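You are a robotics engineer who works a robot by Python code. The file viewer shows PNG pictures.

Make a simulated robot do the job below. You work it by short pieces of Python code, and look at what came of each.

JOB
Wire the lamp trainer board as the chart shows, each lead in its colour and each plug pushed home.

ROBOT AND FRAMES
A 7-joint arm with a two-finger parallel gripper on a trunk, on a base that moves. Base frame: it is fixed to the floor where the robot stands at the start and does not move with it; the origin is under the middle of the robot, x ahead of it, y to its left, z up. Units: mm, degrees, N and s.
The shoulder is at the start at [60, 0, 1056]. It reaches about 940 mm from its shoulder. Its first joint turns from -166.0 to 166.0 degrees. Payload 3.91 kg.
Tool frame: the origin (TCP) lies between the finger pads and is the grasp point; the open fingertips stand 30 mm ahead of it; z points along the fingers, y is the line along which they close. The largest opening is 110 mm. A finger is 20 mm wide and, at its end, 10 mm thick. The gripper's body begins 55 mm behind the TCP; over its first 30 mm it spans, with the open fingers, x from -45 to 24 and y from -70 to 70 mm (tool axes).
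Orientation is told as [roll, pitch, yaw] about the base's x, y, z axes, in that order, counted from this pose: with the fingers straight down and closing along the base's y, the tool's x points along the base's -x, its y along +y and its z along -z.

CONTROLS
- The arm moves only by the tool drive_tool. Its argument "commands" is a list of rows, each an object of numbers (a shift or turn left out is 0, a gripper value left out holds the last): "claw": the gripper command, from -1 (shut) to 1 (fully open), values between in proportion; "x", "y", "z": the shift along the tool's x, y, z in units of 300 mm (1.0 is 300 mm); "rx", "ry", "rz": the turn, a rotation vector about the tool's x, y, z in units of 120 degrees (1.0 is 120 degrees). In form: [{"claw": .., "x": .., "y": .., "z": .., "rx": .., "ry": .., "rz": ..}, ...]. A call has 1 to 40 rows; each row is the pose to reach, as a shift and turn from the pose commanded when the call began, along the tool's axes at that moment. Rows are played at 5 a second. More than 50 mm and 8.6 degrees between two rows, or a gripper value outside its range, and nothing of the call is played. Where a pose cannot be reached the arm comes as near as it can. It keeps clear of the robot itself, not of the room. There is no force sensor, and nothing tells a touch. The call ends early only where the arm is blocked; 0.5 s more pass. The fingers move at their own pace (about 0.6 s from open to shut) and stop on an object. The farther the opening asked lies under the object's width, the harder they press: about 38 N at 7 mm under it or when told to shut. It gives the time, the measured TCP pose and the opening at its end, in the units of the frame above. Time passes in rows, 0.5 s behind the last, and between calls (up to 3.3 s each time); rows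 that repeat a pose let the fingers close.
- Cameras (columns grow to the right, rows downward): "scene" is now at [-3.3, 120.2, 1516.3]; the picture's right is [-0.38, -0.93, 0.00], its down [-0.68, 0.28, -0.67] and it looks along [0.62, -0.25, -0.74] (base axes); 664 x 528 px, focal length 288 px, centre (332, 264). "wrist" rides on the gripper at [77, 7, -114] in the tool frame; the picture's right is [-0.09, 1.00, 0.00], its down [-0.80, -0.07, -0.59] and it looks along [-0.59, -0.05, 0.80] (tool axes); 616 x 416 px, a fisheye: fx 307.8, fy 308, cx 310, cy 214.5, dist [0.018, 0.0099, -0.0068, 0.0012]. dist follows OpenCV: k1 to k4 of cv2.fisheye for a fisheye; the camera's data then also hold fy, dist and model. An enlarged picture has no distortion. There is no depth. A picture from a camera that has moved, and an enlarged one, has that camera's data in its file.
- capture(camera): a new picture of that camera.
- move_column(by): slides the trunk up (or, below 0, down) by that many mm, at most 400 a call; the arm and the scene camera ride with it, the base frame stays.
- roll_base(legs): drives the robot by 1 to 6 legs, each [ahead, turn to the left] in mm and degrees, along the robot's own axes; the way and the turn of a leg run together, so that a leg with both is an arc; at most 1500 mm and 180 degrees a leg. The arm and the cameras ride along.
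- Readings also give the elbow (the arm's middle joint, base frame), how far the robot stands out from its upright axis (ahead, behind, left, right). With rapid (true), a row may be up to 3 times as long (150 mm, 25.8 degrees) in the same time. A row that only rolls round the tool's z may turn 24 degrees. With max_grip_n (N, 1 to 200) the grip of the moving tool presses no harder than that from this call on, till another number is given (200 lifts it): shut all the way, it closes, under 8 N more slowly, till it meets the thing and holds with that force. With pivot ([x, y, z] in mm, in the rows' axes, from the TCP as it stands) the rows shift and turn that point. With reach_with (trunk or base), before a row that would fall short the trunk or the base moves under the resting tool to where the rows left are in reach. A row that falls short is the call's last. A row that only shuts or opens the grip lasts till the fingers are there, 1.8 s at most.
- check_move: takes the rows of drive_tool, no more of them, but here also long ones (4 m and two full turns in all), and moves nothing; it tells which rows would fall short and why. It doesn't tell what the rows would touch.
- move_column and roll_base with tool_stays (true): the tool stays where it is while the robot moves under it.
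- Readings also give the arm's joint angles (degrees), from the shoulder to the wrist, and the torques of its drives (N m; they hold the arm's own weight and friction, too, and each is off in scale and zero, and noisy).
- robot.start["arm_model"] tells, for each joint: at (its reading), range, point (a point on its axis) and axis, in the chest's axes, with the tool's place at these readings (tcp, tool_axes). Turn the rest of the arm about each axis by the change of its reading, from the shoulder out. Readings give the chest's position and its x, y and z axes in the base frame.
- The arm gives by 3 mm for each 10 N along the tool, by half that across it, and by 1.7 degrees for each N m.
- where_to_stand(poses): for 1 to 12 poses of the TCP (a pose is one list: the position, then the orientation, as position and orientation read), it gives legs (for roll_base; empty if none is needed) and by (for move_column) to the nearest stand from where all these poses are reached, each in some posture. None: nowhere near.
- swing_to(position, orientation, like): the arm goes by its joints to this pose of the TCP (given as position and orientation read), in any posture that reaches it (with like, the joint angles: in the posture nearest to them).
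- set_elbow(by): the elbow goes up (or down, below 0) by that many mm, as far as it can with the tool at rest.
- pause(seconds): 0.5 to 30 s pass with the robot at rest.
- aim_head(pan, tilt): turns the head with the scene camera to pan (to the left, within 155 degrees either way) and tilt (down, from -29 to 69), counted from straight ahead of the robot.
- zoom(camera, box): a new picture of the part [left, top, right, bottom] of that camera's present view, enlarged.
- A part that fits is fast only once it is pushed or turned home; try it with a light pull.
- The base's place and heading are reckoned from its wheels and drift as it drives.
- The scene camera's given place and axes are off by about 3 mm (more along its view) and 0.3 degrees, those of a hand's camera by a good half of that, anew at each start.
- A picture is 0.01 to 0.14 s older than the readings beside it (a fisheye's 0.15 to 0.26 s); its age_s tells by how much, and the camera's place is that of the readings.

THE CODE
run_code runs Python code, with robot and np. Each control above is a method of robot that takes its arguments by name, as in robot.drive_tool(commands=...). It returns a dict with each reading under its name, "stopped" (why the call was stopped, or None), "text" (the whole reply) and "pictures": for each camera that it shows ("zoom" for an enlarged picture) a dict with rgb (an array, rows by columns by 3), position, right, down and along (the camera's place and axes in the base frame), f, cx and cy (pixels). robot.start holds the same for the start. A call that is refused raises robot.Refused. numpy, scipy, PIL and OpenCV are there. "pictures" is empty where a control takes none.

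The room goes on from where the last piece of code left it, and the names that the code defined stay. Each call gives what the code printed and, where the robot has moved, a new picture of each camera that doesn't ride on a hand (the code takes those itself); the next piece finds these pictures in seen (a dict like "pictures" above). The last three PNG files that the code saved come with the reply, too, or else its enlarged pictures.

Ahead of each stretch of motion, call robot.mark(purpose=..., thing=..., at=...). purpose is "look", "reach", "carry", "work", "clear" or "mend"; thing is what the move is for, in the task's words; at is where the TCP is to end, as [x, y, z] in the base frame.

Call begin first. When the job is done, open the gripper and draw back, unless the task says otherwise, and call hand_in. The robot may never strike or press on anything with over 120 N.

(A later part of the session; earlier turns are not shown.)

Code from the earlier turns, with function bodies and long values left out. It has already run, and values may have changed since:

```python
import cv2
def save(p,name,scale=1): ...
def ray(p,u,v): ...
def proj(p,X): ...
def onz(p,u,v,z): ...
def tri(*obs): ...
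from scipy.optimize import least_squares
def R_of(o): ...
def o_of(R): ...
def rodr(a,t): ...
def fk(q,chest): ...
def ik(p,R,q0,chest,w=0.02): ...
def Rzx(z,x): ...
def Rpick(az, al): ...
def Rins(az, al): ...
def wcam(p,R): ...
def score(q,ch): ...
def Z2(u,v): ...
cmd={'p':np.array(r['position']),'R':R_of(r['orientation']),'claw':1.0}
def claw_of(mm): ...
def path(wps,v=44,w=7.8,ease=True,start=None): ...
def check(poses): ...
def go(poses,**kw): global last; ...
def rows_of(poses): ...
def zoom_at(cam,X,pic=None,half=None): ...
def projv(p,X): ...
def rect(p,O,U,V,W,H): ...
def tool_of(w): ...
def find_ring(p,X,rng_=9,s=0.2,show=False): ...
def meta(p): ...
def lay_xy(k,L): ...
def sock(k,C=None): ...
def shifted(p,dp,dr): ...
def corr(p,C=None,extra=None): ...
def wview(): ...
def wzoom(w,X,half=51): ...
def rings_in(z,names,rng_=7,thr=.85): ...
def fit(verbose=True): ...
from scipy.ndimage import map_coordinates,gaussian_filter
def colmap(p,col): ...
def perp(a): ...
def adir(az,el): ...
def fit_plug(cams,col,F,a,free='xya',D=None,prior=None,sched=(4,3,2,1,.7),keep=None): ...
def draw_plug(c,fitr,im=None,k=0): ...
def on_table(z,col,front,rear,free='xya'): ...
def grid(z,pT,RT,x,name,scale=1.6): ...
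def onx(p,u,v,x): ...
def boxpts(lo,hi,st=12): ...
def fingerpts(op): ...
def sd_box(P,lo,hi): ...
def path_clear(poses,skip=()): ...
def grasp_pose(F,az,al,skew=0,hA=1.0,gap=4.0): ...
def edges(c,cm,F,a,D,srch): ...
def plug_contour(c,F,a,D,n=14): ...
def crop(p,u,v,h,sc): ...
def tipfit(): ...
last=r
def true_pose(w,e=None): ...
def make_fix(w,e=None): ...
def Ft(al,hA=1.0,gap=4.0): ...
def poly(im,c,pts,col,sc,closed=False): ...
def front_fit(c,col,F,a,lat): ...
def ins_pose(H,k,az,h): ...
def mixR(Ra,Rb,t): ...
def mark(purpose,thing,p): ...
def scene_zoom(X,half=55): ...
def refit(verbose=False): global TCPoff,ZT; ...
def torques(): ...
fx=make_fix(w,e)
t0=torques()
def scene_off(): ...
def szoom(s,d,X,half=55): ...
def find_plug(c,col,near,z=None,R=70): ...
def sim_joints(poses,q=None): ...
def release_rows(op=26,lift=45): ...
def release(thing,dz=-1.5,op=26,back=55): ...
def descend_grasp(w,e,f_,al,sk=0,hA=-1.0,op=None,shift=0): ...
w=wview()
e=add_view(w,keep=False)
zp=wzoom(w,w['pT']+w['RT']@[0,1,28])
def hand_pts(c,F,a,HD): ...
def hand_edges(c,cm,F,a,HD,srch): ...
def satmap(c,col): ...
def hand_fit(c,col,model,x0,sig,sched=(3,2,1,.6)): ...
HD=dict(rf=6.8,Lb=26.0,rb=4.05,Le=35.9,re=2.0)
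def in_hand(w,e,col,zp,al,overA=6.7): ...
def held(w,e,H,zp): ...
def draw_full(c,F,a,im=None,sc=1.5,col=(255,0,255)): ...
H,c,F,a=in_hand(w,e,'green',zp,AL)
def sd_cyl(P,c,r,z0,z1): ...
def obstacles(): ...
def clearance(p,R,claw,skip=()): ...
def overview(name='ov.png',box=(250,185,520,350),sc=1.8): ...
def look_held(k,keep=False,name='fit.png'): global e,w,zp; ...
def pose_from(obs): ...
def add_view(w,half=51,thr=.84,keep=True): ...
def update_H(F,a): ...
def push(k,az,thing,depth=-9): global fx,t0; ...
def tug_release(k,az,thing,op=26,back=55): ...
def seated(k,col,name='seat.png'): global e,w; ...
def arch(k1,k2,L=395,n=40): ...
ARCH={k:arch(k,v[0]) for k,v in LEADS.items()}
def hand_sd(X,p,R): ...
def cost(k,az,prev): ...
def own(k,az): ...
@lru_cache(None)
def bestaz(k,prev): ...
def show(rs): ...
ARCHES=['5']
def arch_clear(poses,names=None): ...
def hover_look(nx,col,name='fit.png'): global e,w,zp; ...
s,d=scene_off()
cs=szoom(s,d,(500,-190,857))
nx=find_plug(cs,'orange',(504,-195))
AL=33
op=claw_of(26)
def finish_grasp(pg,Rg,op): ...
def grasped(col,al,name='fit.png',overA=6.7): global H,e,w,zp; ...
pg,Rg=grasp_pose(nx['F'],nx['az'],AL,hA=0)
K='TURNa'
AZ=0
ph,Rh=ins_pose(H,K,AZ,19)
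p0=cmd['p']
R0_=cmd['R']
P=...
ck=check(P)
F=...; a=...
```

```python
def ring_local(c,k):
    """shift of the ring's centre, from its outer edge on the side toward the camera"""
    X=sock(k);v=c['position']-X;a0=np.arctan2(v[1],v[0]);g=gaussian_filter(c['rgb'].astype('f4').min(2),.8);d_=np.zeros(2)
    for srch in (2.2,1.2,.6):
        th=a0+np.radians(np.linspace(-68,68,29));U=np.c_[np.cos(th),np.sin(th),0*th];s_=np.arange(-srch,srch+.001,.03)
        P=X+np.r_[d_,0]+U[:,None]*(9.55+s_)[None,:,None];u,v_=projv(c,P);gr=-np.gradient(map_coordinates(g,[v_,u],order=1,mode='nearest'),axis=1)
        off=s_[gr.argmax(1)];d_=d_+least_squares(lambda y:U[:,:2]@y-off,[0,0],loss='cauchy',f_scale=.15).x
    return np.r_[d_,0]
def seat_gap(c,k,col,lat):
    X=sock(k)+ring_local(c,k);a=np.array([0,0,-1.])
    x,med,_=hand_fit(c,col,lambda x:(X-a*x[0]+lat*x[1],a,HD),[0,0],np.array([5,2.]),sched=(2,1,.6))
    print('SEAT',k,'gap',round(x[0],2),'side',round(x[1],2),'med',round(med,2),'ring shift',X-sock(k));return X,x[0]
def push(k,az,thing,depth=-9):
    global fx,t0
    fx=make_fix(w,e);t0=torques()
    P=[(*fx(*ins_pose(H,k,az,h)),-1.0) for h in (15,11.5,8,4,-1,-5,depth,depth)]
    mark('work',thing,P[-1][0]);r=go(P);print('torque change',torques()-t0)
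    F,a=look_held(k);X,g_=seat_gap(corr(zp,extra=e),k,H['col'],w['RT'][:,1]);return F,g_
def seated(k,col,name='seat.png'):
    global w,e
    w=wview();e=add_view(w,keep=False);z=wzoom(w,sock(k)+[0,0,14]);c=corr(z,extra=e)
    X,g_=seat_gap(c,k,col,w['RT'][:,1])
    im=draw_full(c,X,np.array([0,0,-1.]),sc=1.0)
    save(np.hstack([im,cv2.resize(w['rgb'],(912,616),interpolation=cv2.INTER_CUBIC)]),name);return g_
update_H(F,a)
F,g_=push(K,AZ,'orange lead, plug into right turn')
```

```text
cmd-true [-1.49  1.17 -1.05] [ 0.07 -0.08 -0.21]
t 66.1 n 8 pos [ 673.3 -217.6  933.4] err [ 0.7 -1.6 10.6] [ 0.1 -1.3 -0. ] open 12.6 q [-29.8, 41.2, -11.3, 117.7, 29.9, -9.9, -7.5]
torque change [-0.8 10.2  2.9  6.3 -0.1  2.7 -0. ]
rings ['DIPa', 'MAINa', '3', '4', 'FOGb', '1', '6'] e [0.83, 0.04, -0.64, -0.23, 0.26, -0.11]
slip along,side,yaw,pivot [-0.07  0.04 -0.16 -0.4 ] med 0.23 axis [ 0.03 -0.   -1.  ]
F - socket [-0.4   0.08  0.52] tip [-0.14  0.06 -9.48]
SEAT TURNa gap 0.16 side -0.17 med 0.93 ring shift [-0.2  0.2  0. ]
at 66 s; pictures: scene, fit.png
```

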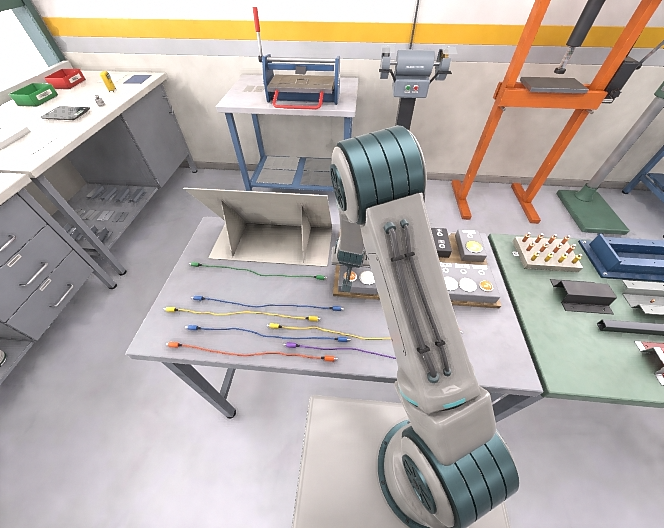

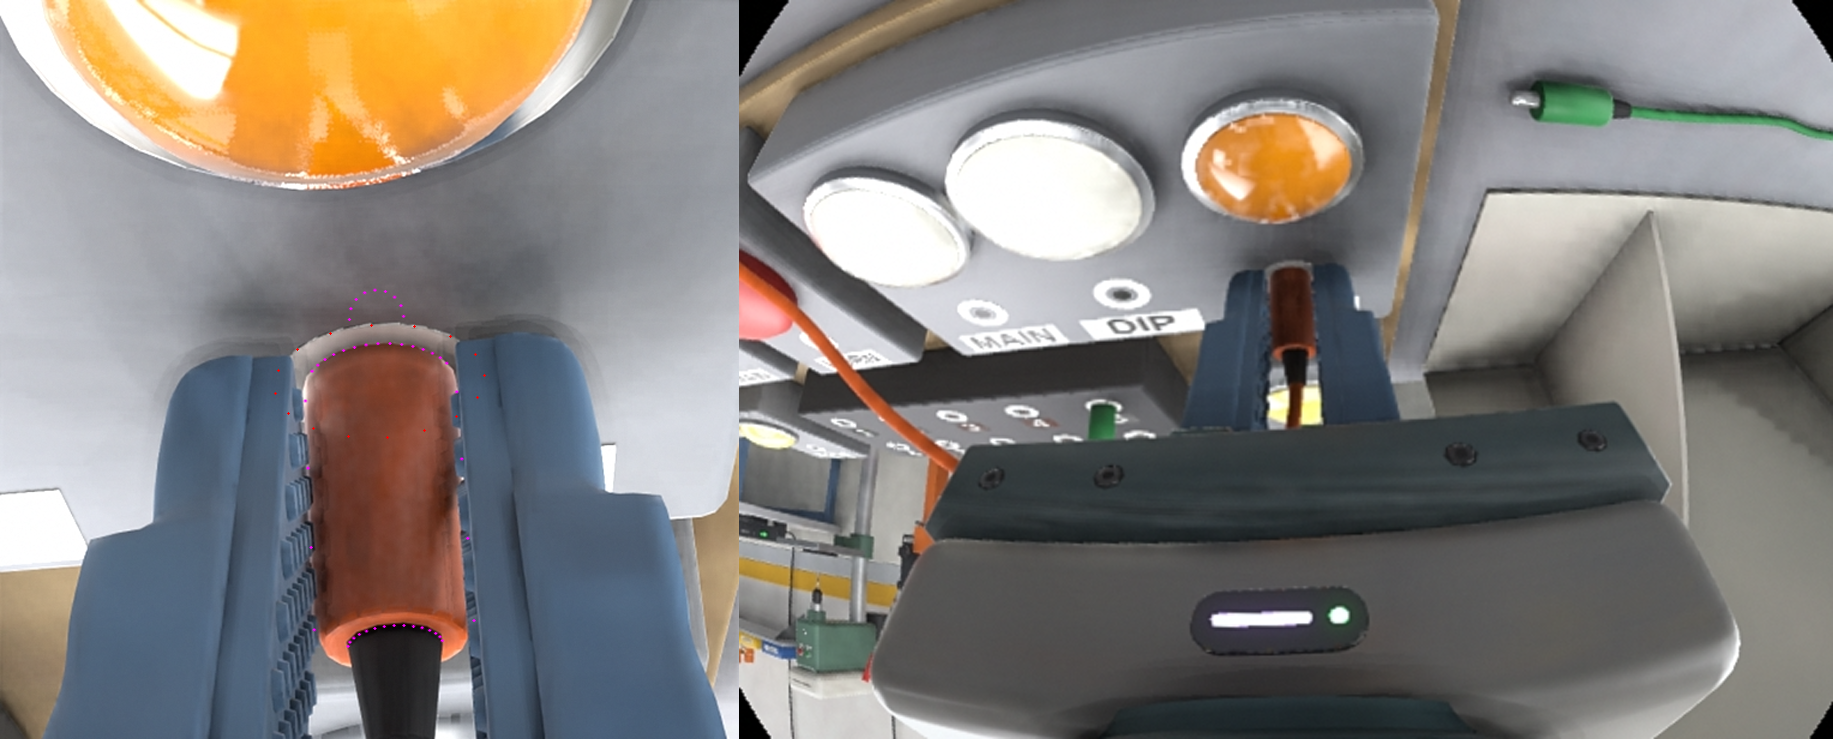

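```python
tug_release(K,AZ,'orange lead, plug in right turn');seated(K,'orange')
s,d=scene_off();cs=szoom(s,d,(500,-530,857));save(cs,'zs.png',1.3)
```

```text
t 68.0 n 6 pos [ 644.4 -216.7  981.9] err [ 0.6 -0.8  1.8] [-0.2 -0.2 -0.1] open 26.9 q [-38.1, 33.0, -19.3, 123.0, 32.4, -4.4, -8.3]
rings ['FOGb', 'HORN', '1', 'DIPa', 'MAINa', 'MAINb', '6', '2', '7', '3', '8', '9'] e [0.83, 0.91, -0.84, 0.13, -0.07, 0.06]
SEAT TURNa gap 0.18 side 0.03 med 0.22 ring shift [ 0. -0.  0.]
at 68 s; pictures: scene, seat.png, zs.png
```

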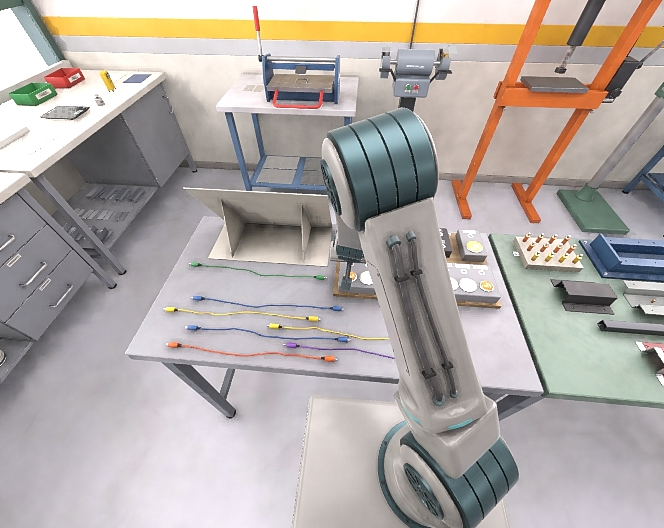

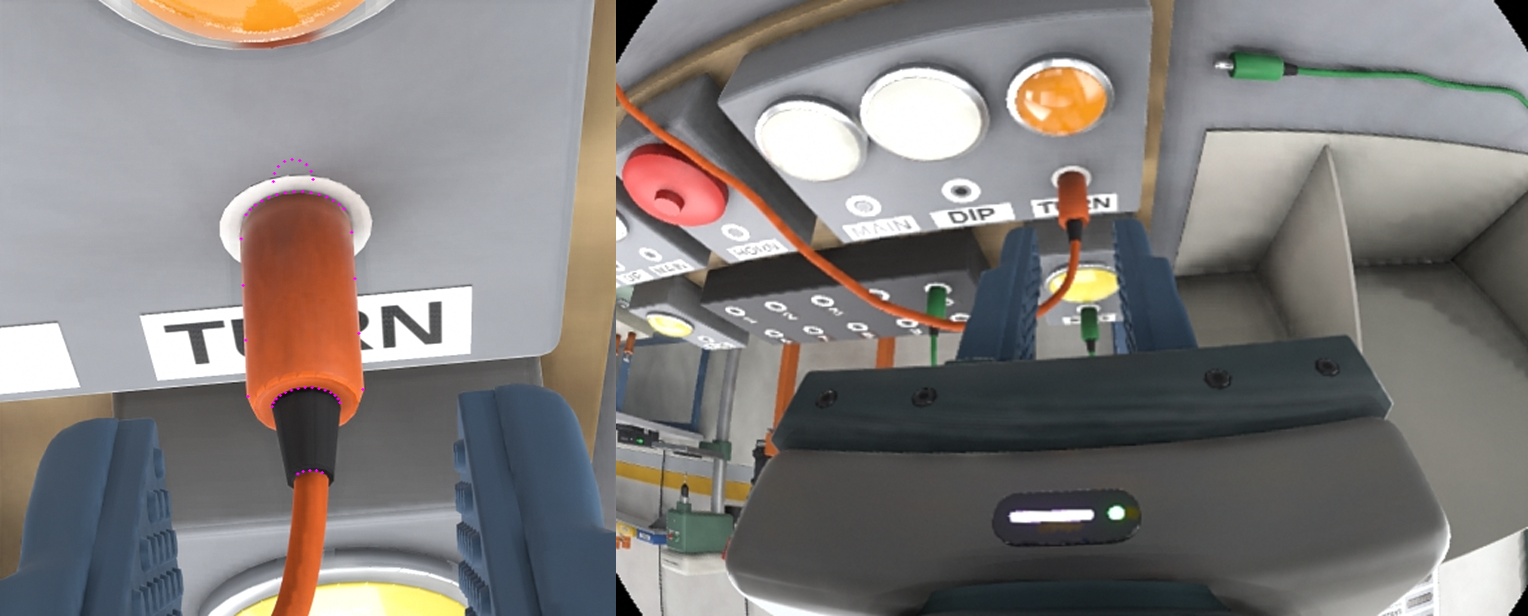

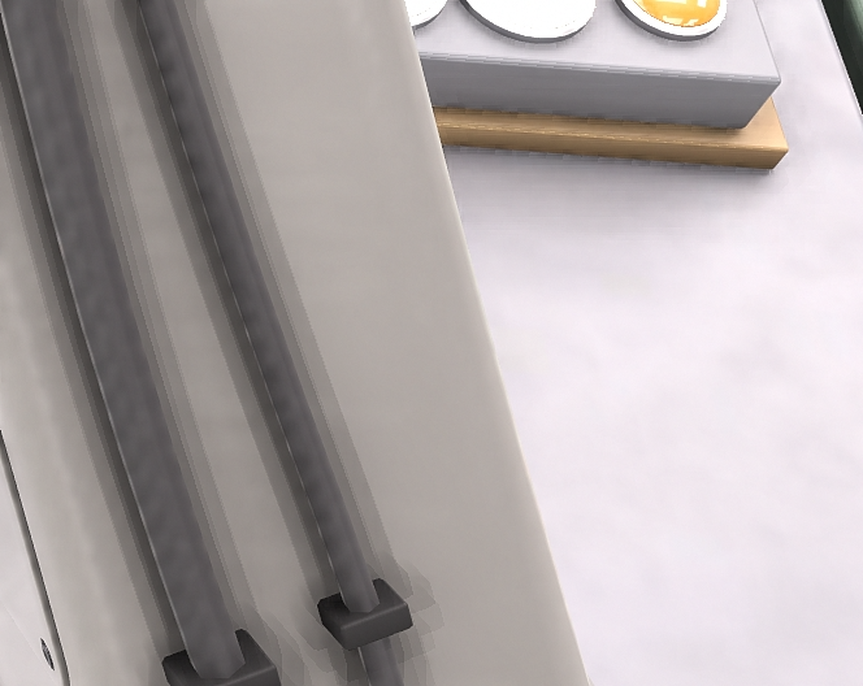

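```python
tip=onz(corr(s),462.6,332.6,857);print(tip)
est=dict(a=adir(-114,0),az=-114);est['F']=tip-est['a']*10
AL=35;pg,Rg=grasp_pose(est['F'],est['az'],AL,6,hA=0);print(clearance(pg,Rg,op,('table',)))
p0,R0_=cmd['p'].copy(),cmd['R'].copy()
P=path([(p0-R0_[:,2]*55,R0_),((570,-320,1065),mixR(R0_,Rg,.35)),((530,-460,1000),mixR(R0_,Rg,.85)),(pg+[0,0,50],Rg)]);P.append(P[-1])
print(len(P),path_clear(P),arch_clear(P));ck=check(P);print(ck);print(sim_joints(P)[::4])
if 'every row' in ck:
    mark('reach','orange lead, second plug',pg);r=go(P)
    s,d=scene_off();cs=szoom(s,d,(510,-500,857));save(cs,'zs.png',1.3);nx=find_plug(cs,'orange',est['F'])
    f3=hover_look(nx or est,'orange')
```

```text
[ 500. -546.  857.]
{'fing': (42.7, 'horn'), 'body': (-1.0, 'hornc'), 'cam': (104.9, 'hornc')}
18 {'fing': (50.1, 'table', 16), 'body': (34.6, 'hornc', 16), 'cam': (148.5, 'hornc', 16)} {'5': (165, 0)}
every row is in reach
[[-43.2  29.8 -24.4 124.9  33.1  -1.8  -8.3   0. ]
 [-57.6  22.8 -47.2 124.3  15.1  26.8 -13.7   0. ]
 [-50.2  26.9 -48.3 120.4   1.7  43.7 -30.9   0. ]
 [-44.2  39.4 -46.7 119.8 -10.6  46.2 -44.4   0. ]
 [-40.1  60.3 -43.9 119.8 -20.   37.  -47.7   0. ]]
t 71.8 n 18 pos [ 514.8 -504.3  924.8] err [-1.5  0.5 -0.6] [-0.1  0.   0.3] open 26.9 q [-41.8, 62.0, -45.7, 119.9, -16.4, 36.1, -50.7]
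orange plug [ 502.9 -537.9  856.9] az -120.5 med 0.22 n 41
rings ['DIPb', 'TURNb'] e [-1.01, 0.85, 0.83, -0.04, -0.01, -0.01]
plug [ 503.1 -537.6  856.9] -120.6 0.64 44
at 72 s; pictures: scene, zs.png, fit.png
```

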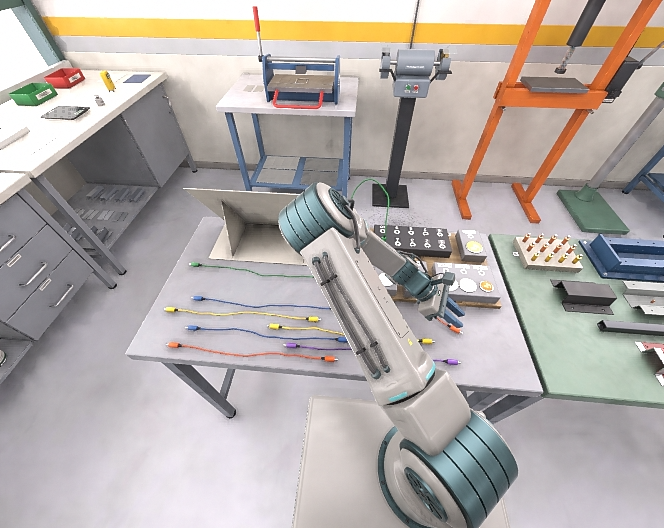

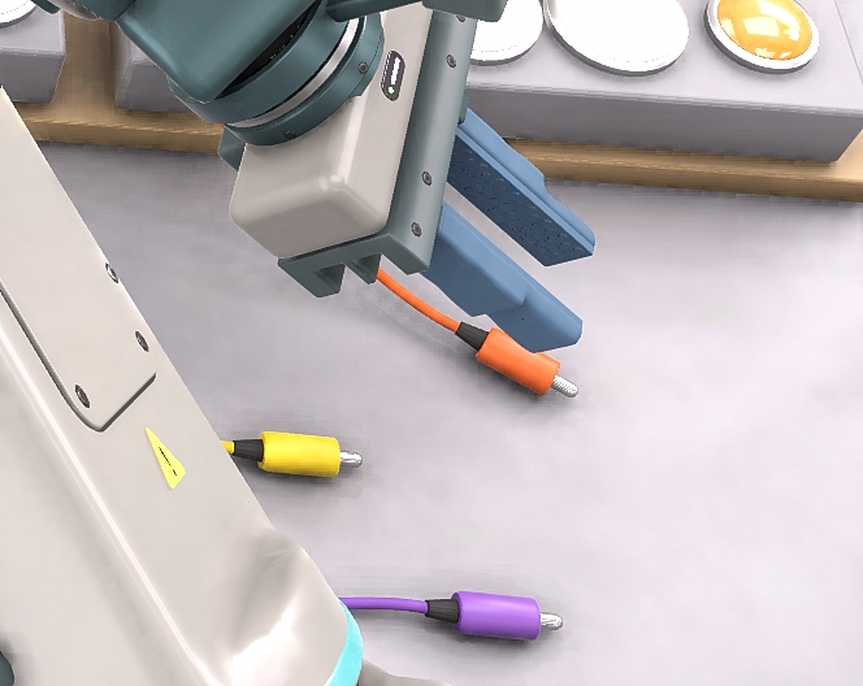

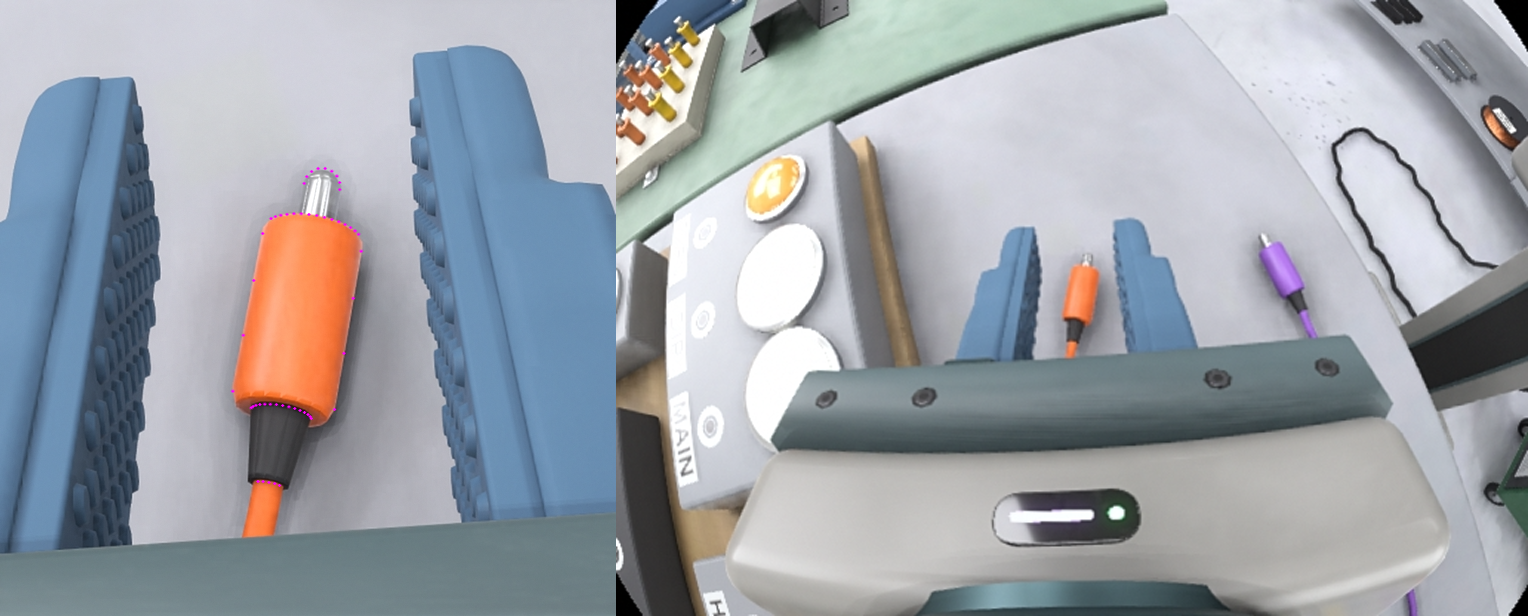

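```python
def choose(f_,need=9,als=(33,35,37,39,42,45),sks=range(-22,23,2),wal=2.0):
    cand=sorted((abs(sk)+(al-33)*wal,al,sk) for al in als for sk in sks)
    for _,al,sk in cand:
        pg,Rg=grasp_pose(f_['F'],f_['az'],al,sk,hA=0,gap=4.5);cl=clearance(pg,Rg,claw_of(27),('table',))
        if min(v[0] for v in cl.values())>=need: print('al',al,'skew',sk,cl);return al,sk
    print('no grasp');return None
def descend_grasp(f_,al,sk=0):
    fx=make_fix(w,e);pg,Rg=grasp_pose(f_['F'],f_['az'],al,sk,hA=0,gap=4.5);op=cmd['claw'];t0=torques()
    h0=true_pose(w,e)[0][2]-pg[2];hs=[h for h in (h0*.7,h0*.42) if h>16]+[11,3.5,-1.8]
    P=[];n_=len(hs)
    for i,h in enumerate(hs):
        p_,R_=fx(pg+[0,0,h],Rg);t=min(1,(i+1)/max(1,n_-2));P.append((np.r_[cmd['p'][:2]+(p_-cmd['p'])[:2]*t,p_[2]],mixR(cmd['R'],R_,t),op))
    P.append((P[-1][0],P[-1][1],-1.0));print(path_clear(P[:-1],('table',)))
    r=go(P);print('torque change',torques()-t0);return r
AL,SK=choose(f3)
r=descend_grasp(f3,AL,SK);grasped('orange',AL)
```

```text
al 33 skew 20 {'fing': (48.2, 'board'), 'body': (11.2, 'hornc'), 'cam': (106.3, 'hornc')}
cmd-true [ 0.01 -3.16 -0.82] [ 0.02  0.13 -0.17]
{'fing': (47.8, 'board', 4), 'body': (10.2, 'hornc', 4), 'cam': (104.4, 'hornc', 4)}
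t 73.5 n 6 pos [ 513.5 -508.9  874.1] err [-1.4 -0.7  2.1] [-0.2 -0.   0.1] open 12.4 q [-43.8, 71.2, -44.4, 120.0, -18.3, 27.3, -46.6]
torque change [ 0.4  1.2  1.8  1.   0.4 -0.7 -0. ]
rings ['DIPb', 'TURNb'] e [1.76, 0.07, 0.86, -0.3, -0.01, 0.19]
in hand [ 2.77  0.12 37.51] al 31.45 gap 2.63 A over table 1.23 yaw,tilt [0.12 1.21] med 0.3
torques [-0.97, -16.48, -4.78, -0.24, -0.07, -0.27, 0.2]
at 74 s; pictures: scene, fit.png
```

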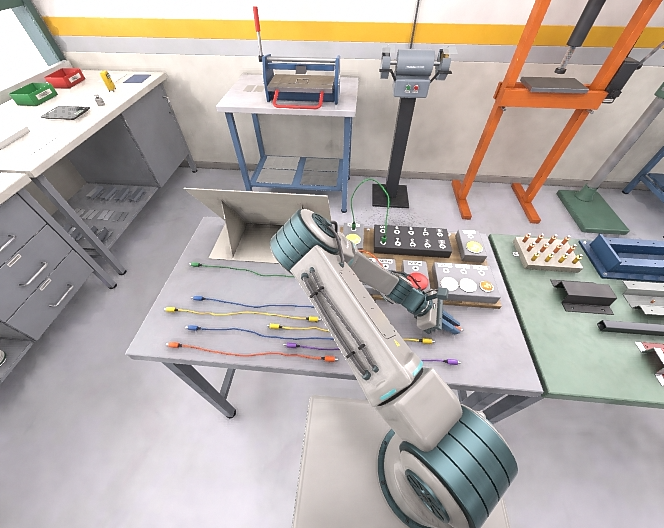

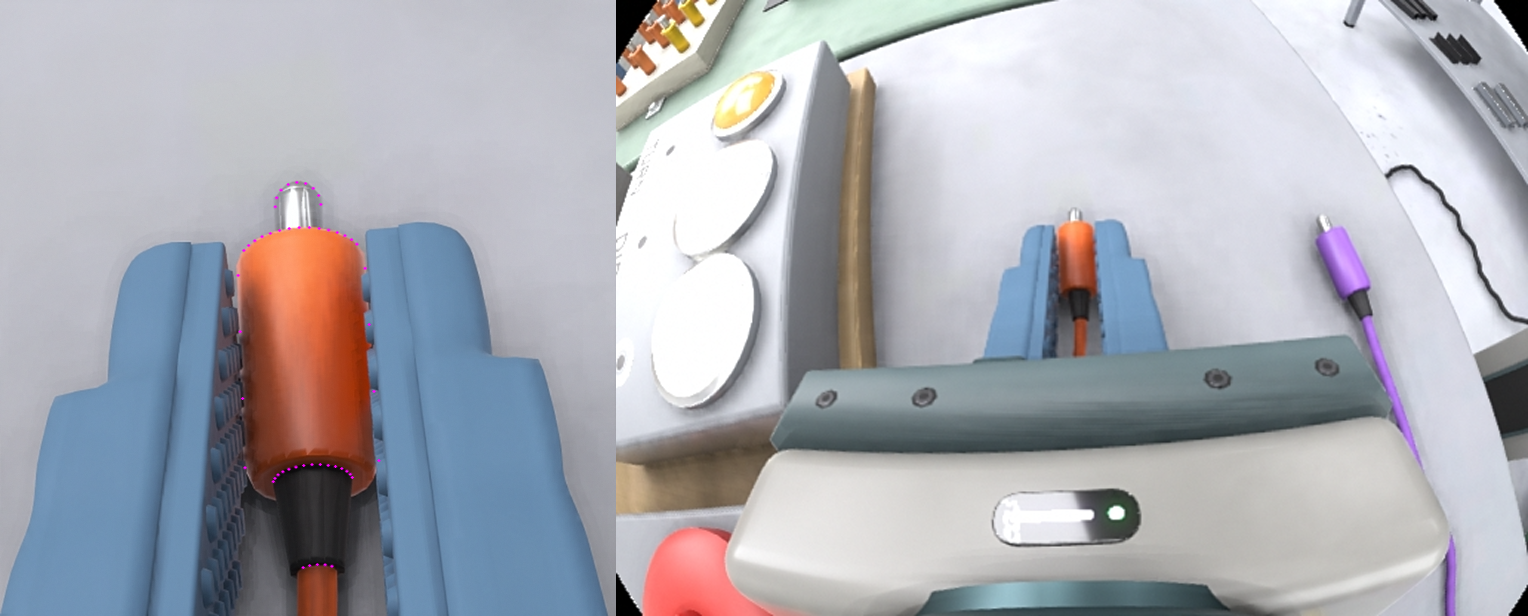

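```python
def carry(K,AZ,wps,thing,v=38,run=True,h=19):
    """wps: (position or offset-from-start, share of the turn); ends over socket K"""
    global ph,Rh
    ph,Rh=ins_pose(H,K,AZ,h);p0=cmd['p'];R0_=cmd['R']
    W=[(p0+[0,0,28],R0_)]+[(np.array(p_,float),(mixR(R0_,Rh,t) if np.isscalar(t) else t)) for p_,t in wps(ph,Rh)]+[(ph,Rh)]
    P=path(W,v=v);P.append(P[-1])
    print('seat',clearance(*ins_pose(H,K,AZ,0),claw_of(26),('fuse','hlR','hlL','horn','fogL')))
    print(len(P),path_clear(P[1:]),arch_clear(P));ck=check(P);print(ck)
    if run and 'every row' in ck:
        mark('carry',thing,ph);go(P);F,a=look_held(K,keep=True);update_H(F,a);overview();return F,a
    print(sim_joints(P)[::4]);return P
K='4';AZ=30
F,a=carry(K,AZ,lambda ph,Rh:[((545,-490,960),.3),((670,-430,1015),.8),(ph-Rh[:,2]*35,1.0)],'orange lead, plug for fuse 4')
```

```text
seat {'fing': (20.2, 'plug5'), 'body': (68.9, 'plug5'), 'cam': (56.6, 'hornk')}
17 {'fing': (21.6, 'fuse', 14), 'body': (35.8, 'hornc', 0), 'cam': (75.1, 'hornk', 14)} {'5': (28, 15)}
every row is in reach
t 77.4 n 17 pos [ 784.6 -380.6  953.2] err [2.2 0.2 0.9] [-0.1  0.3  0.2] open 12.4 q [13.4, 47.1, 9.5, 95.9, 44.5, 17.0, -79.3]
rings ['DIPa', 'MAINa', '1', '2', '6', '7', '3', '8', '4'] e [-0.69, -1.83, 1.3, 0.01, 0.05, -0.07]
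slip along,side,yaw,pivot [-0.13 -0.05 -0.19  0.74] med 0.21 axis [-0.01 -0.01 -1.  ]
F - socket [ 2.08 -1.16 21.22] tip [ 1.96 -1.26 11.22]
at 77 s; pictures: scene, fit.png, ov.png
```

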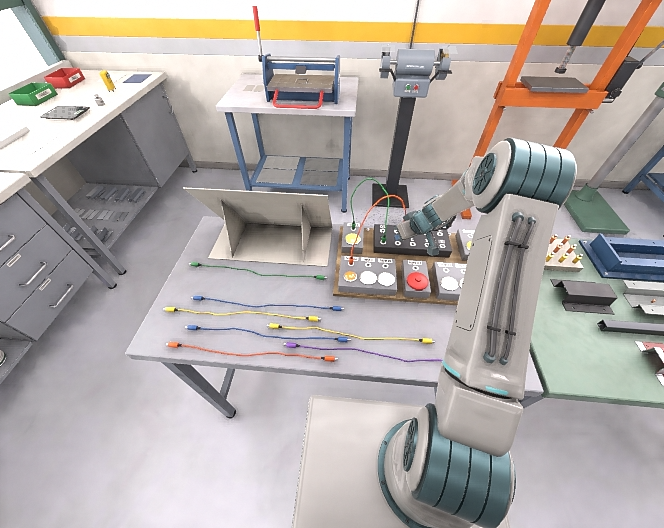

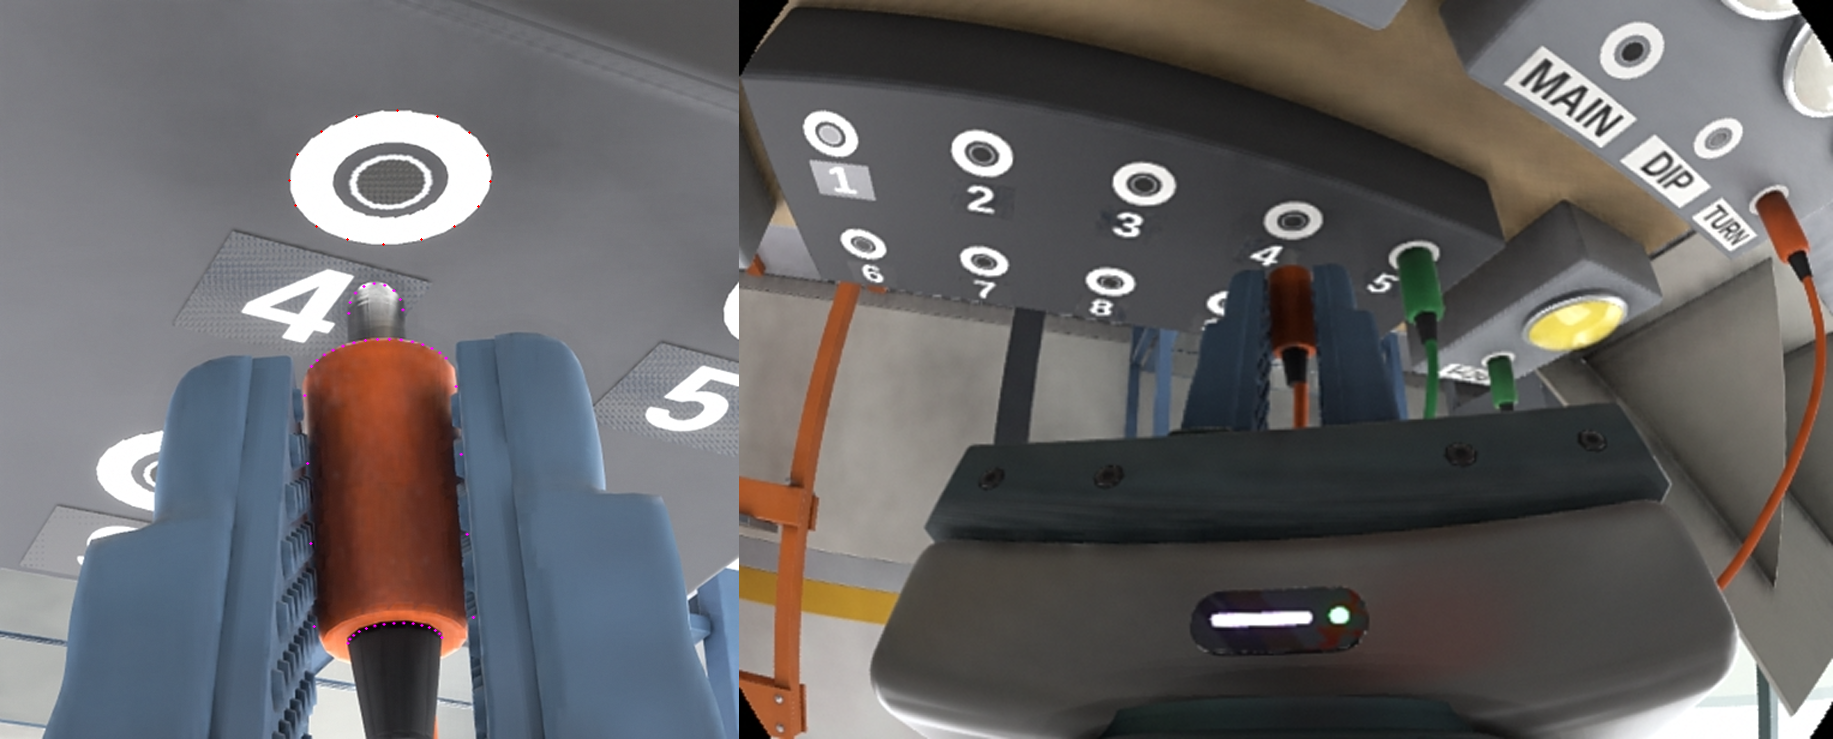

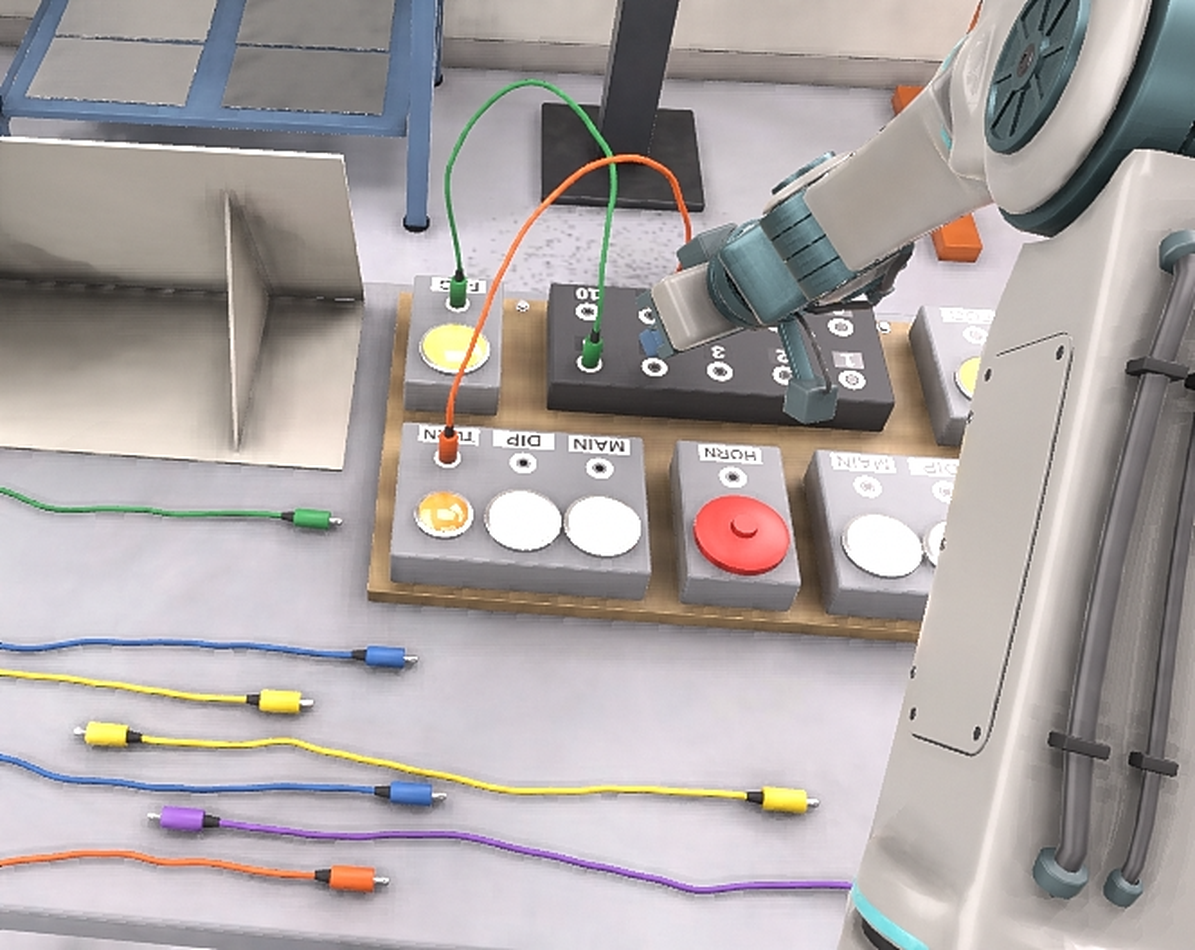

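```python
def plug_in(K,AZ,thing,back=55):
    F,g_=push(K,AZ,thing)
    if abs(g_)<.6 and F[2]-sock(K)[2]<1.6:
        tug_release(K,AZ,thing,back=back);return seated(K,H['col'])
    print('NOT SEATED, holding')
plug_in(K,AZ,'orange lead, plug into fuse 4');ARCHES.append('4');overview()
```

```text
cmd-true [-2.27  0.96 -2.13] [ 0.05 -0.1  -0.08]
t 79.2 n 8 pos [ 780.6 -380.2  933.3] err [ 0.7 -0.2 11.5] [ 0.2 -1.   0.2] open 12.4 q [18.0, 50.2, 15.2, 96.8, 49.0, 12.3, -87.3]
torque change [-0.6 11.8 -1.2  6.4 -0.4  0.5 -0.1]
rings ['DIPa', 'MAINa', '1', '6', '2', '7', '3', '8'] e [-0.68, -0.71, -0.46, 0.01, -0.02, -0.07]
slip along,side,yaw,pivot [-0.08  0.03  0.06 -0.3 ] med 0.22 axis [ 0.02  0.01 -1.  ]
F - socket [-0.19  0.08  0.41] tip [ 0.03  0.17 -9.59]
SEAT 4 gap 0.11 side 0.12 med 0.92 ring shift [-0.1  0.   0. ]
t 81.1 n 6 pos [ 753.1 -393.8  983.4] err [-1.4  0.9  4.6] [-0.1 -0.   0.2] open 26.7 q [18.6, 41.5, 13.0, 102.9, 47.4, 16.4, -84.4]
rings ['DIPa', 'MAINa', '1', '6', '2', '7', '3', '8', '10'] e [0.12, -0.14, -0.75, 0.02, -0.14, -0.17]
SEAT 4 gap 0.17 side 0.13 med 0.33 ring shift [ 0. -0.  0.]
at 81 s; pictures: scene, fit.png, seat.png, ov.png
```

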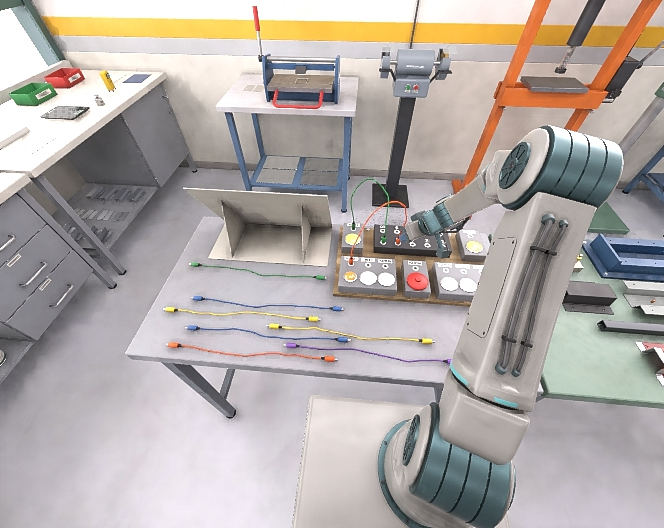

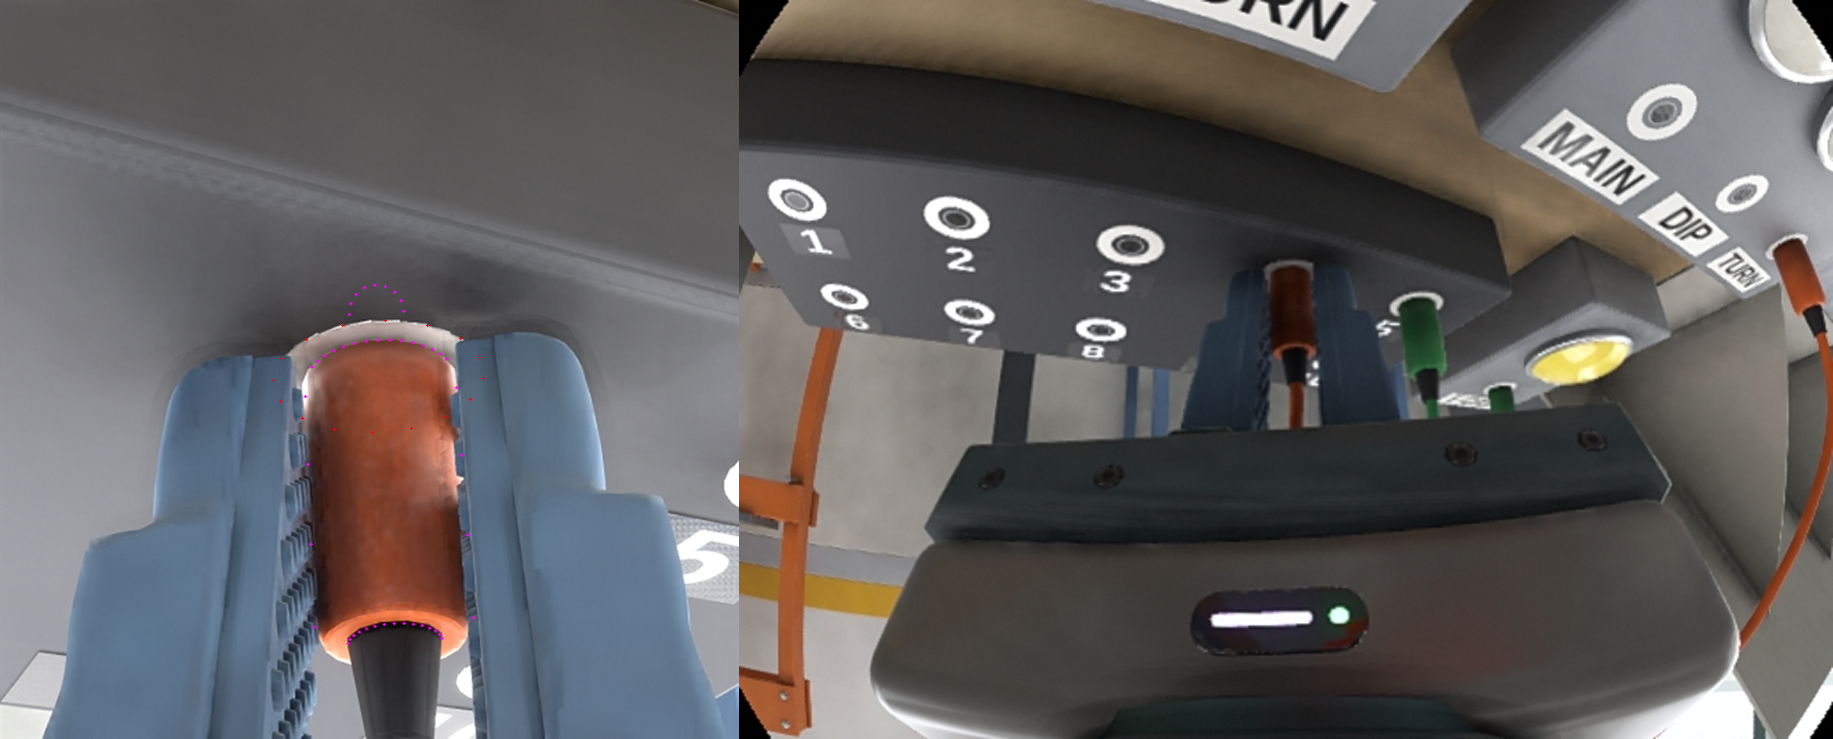

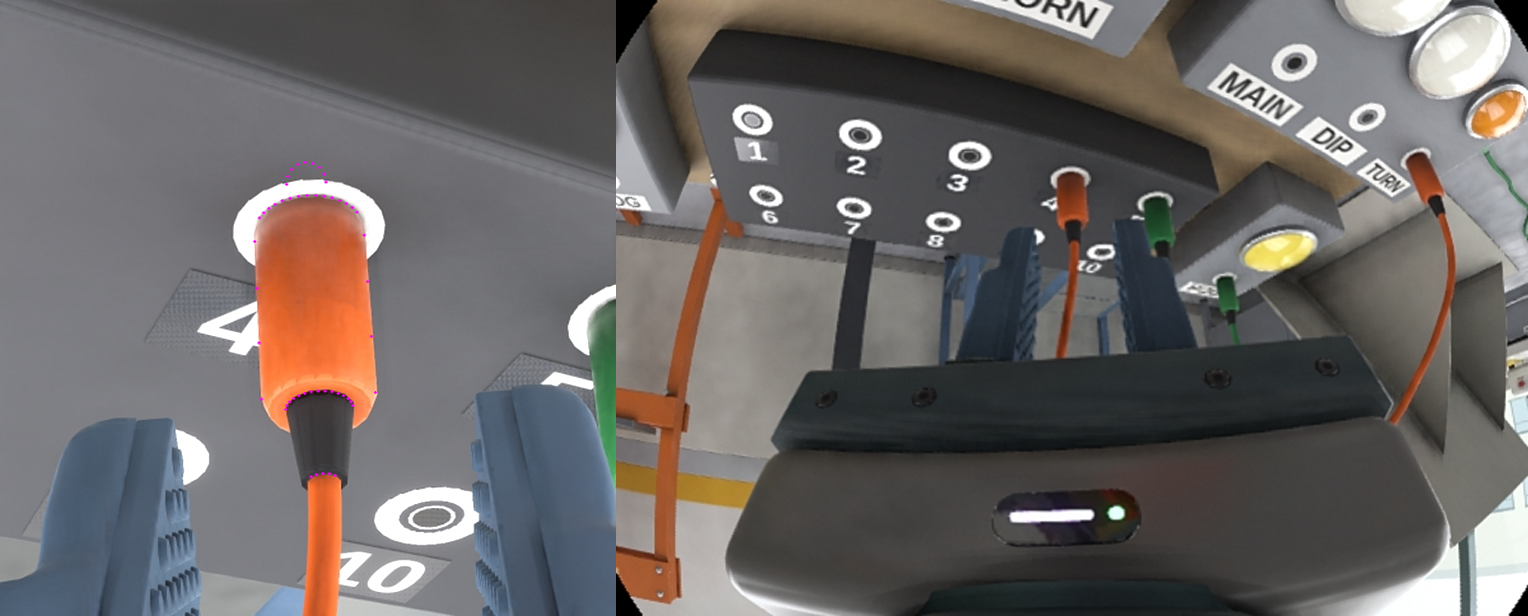

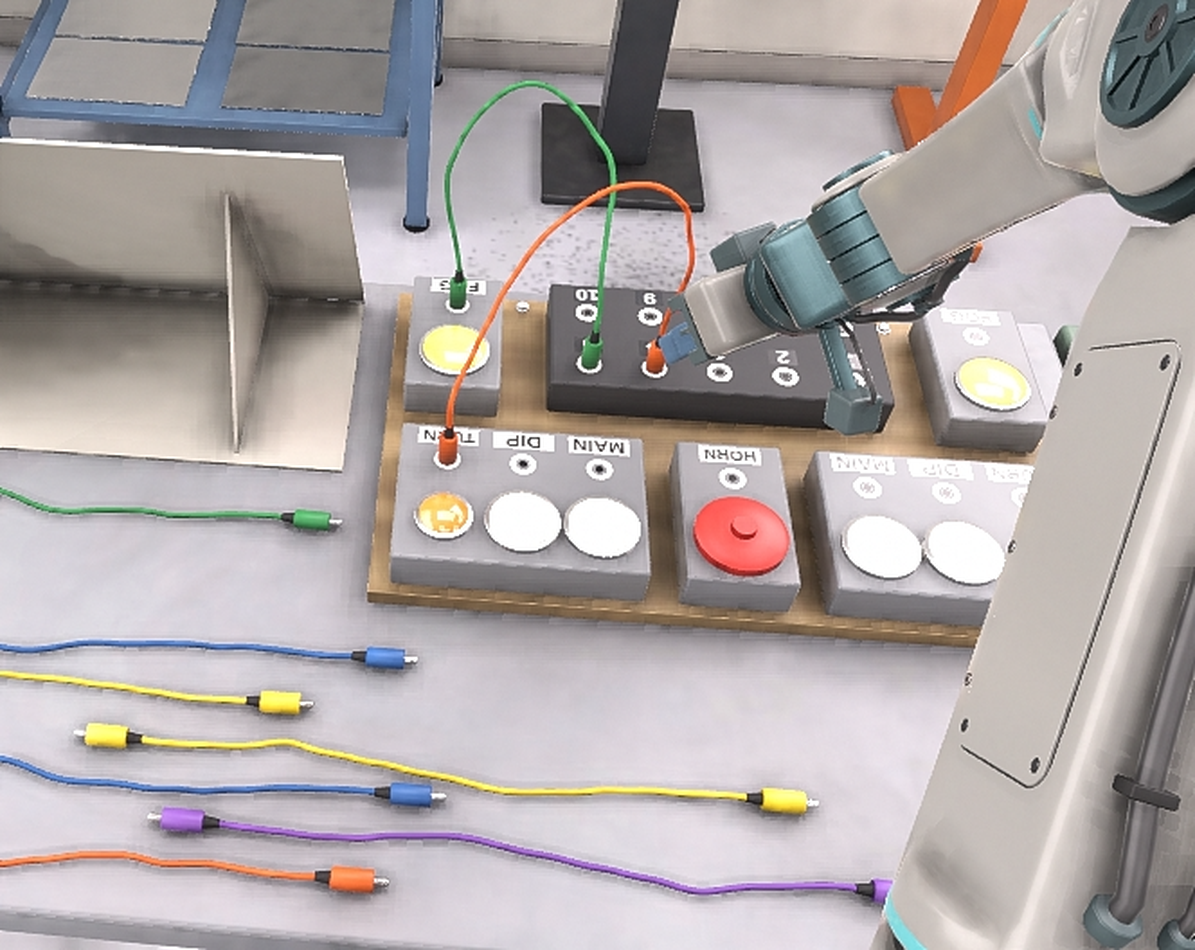

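```python
refit(True)
def to_grasp(nx,col,wps,thing,al=33,sk=0,op=25,gap=5.5,run=True):
    global AL,pg,Rg
    AL=al;c_=claw_of(op);pg,Rg=grasp_pose(nx['F'],nx['az'],al,sk,hA=0,gap=gap);print('at grasp',clearance(pg,Rg,c_,('table',)))
    p0,R0_=cmd['p'].copy(),cmd['R'].copy()
    if abs(c_-cmd['claw'])*55<3: c_=cmd['claw']
    W=[(np.array(p_,float),(mixR(R0_,Rg,t) if np.isscalar(t) else t),c_) for p_,t in wps(p0,R0_,pg,Rg)]+[(pg+[0,0,26],Rg,c_)]
    P=path(W)+finish_grasp(pg,Rg,c_)
    print(len(P),path_clear(P[:-4]),arch_clear(P));ck=check(P);print(ck)
    if run and 'every row' in ck:
        mark('reach',thing,pg);go(P);grasped(col,al,overA=6.5)
    else: print(sim_joints(P)[::4])
    return P
s,d=scene_off();cs=szoom(s,d,(430,-80,857));nx=find_plug(cs,'purple',(418,-69));save(cs,'zs.png')
P=to_grasp(nx,'purple',lambda p0,R0_,pg,Rg:[(p0-R0_[:,2]*60+[-10,-5,0],R0_),((610,-370,1050),.3),((470,-170,985),.82)],'purple lead, first plug')
```

```text
board [ 797.48 -421.87  900.11    0.04]
lay [  58.02 -106.01   95.02  150.01  205.02  205.11   58.12]
sc [-1.27  0.1   3.07  0.18 -0.1   0.26]
wr [ 0.01 -1.44 -2.69 -0.18 -0.08 -0.08]
sd board [0.43 0.27 0.48 0.05] sd wr [0.27 0.33 0.55 0.03 0.04 0.05]
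rms [0.36 0.11 0.21 0.54 0.27 0.31 0.27 0.4 ]
[[-0.12  0.5   0.16 -0.02 -0.03  0.01]
 [ 0.12  0.43 -1.95  0.03  0.    0.01]
 [ 0.51 -0.32 -0.16 -0.04  0.13  0.05]
 [-0.55 -1.14  1.43  0.01  0.02 -0.06]]
TCPoff [-0.36, 0.23, -0.73]
purple plug [418.1 -54.6 857.1] az 88.9 med 0.2 n 45
at grasp {'fing': (154.8, 'board'), 'body': (121.8, 'board'), 'cam': (190.4, 'hlR')}
25 {'fing': (26.0, 'table', 20), 'body': (41.9, 'table', 20), 'cam': (120.1, 'hornk', 0)} {'5': (64, 0), '4': (39, 0)}
every row is in reach
t 86.4 n 25 pos [413.7 -91.7 875.7] err [-3.7 -1.   4.1] [0.8 0.4 0.2] open 12.5 q [-8.5, 57.1, 12.9, 139.0, 120.1, 53.9, -21.8]
rings [] e [0.0, 0.0, 0.0, 0.0, 0.0, 0.0]
in hand [ 4.    0.32 39.99] al 32.13 gap 5.27 A over table 2.36 yaw,tilt [1.2  0.16] med 0.31
torques [-0.68, -13.13, -0.52, -1.18, 0.45, -1.36, 0.04]
at 86 s; pictures: scene, zs.png, fit.png
```

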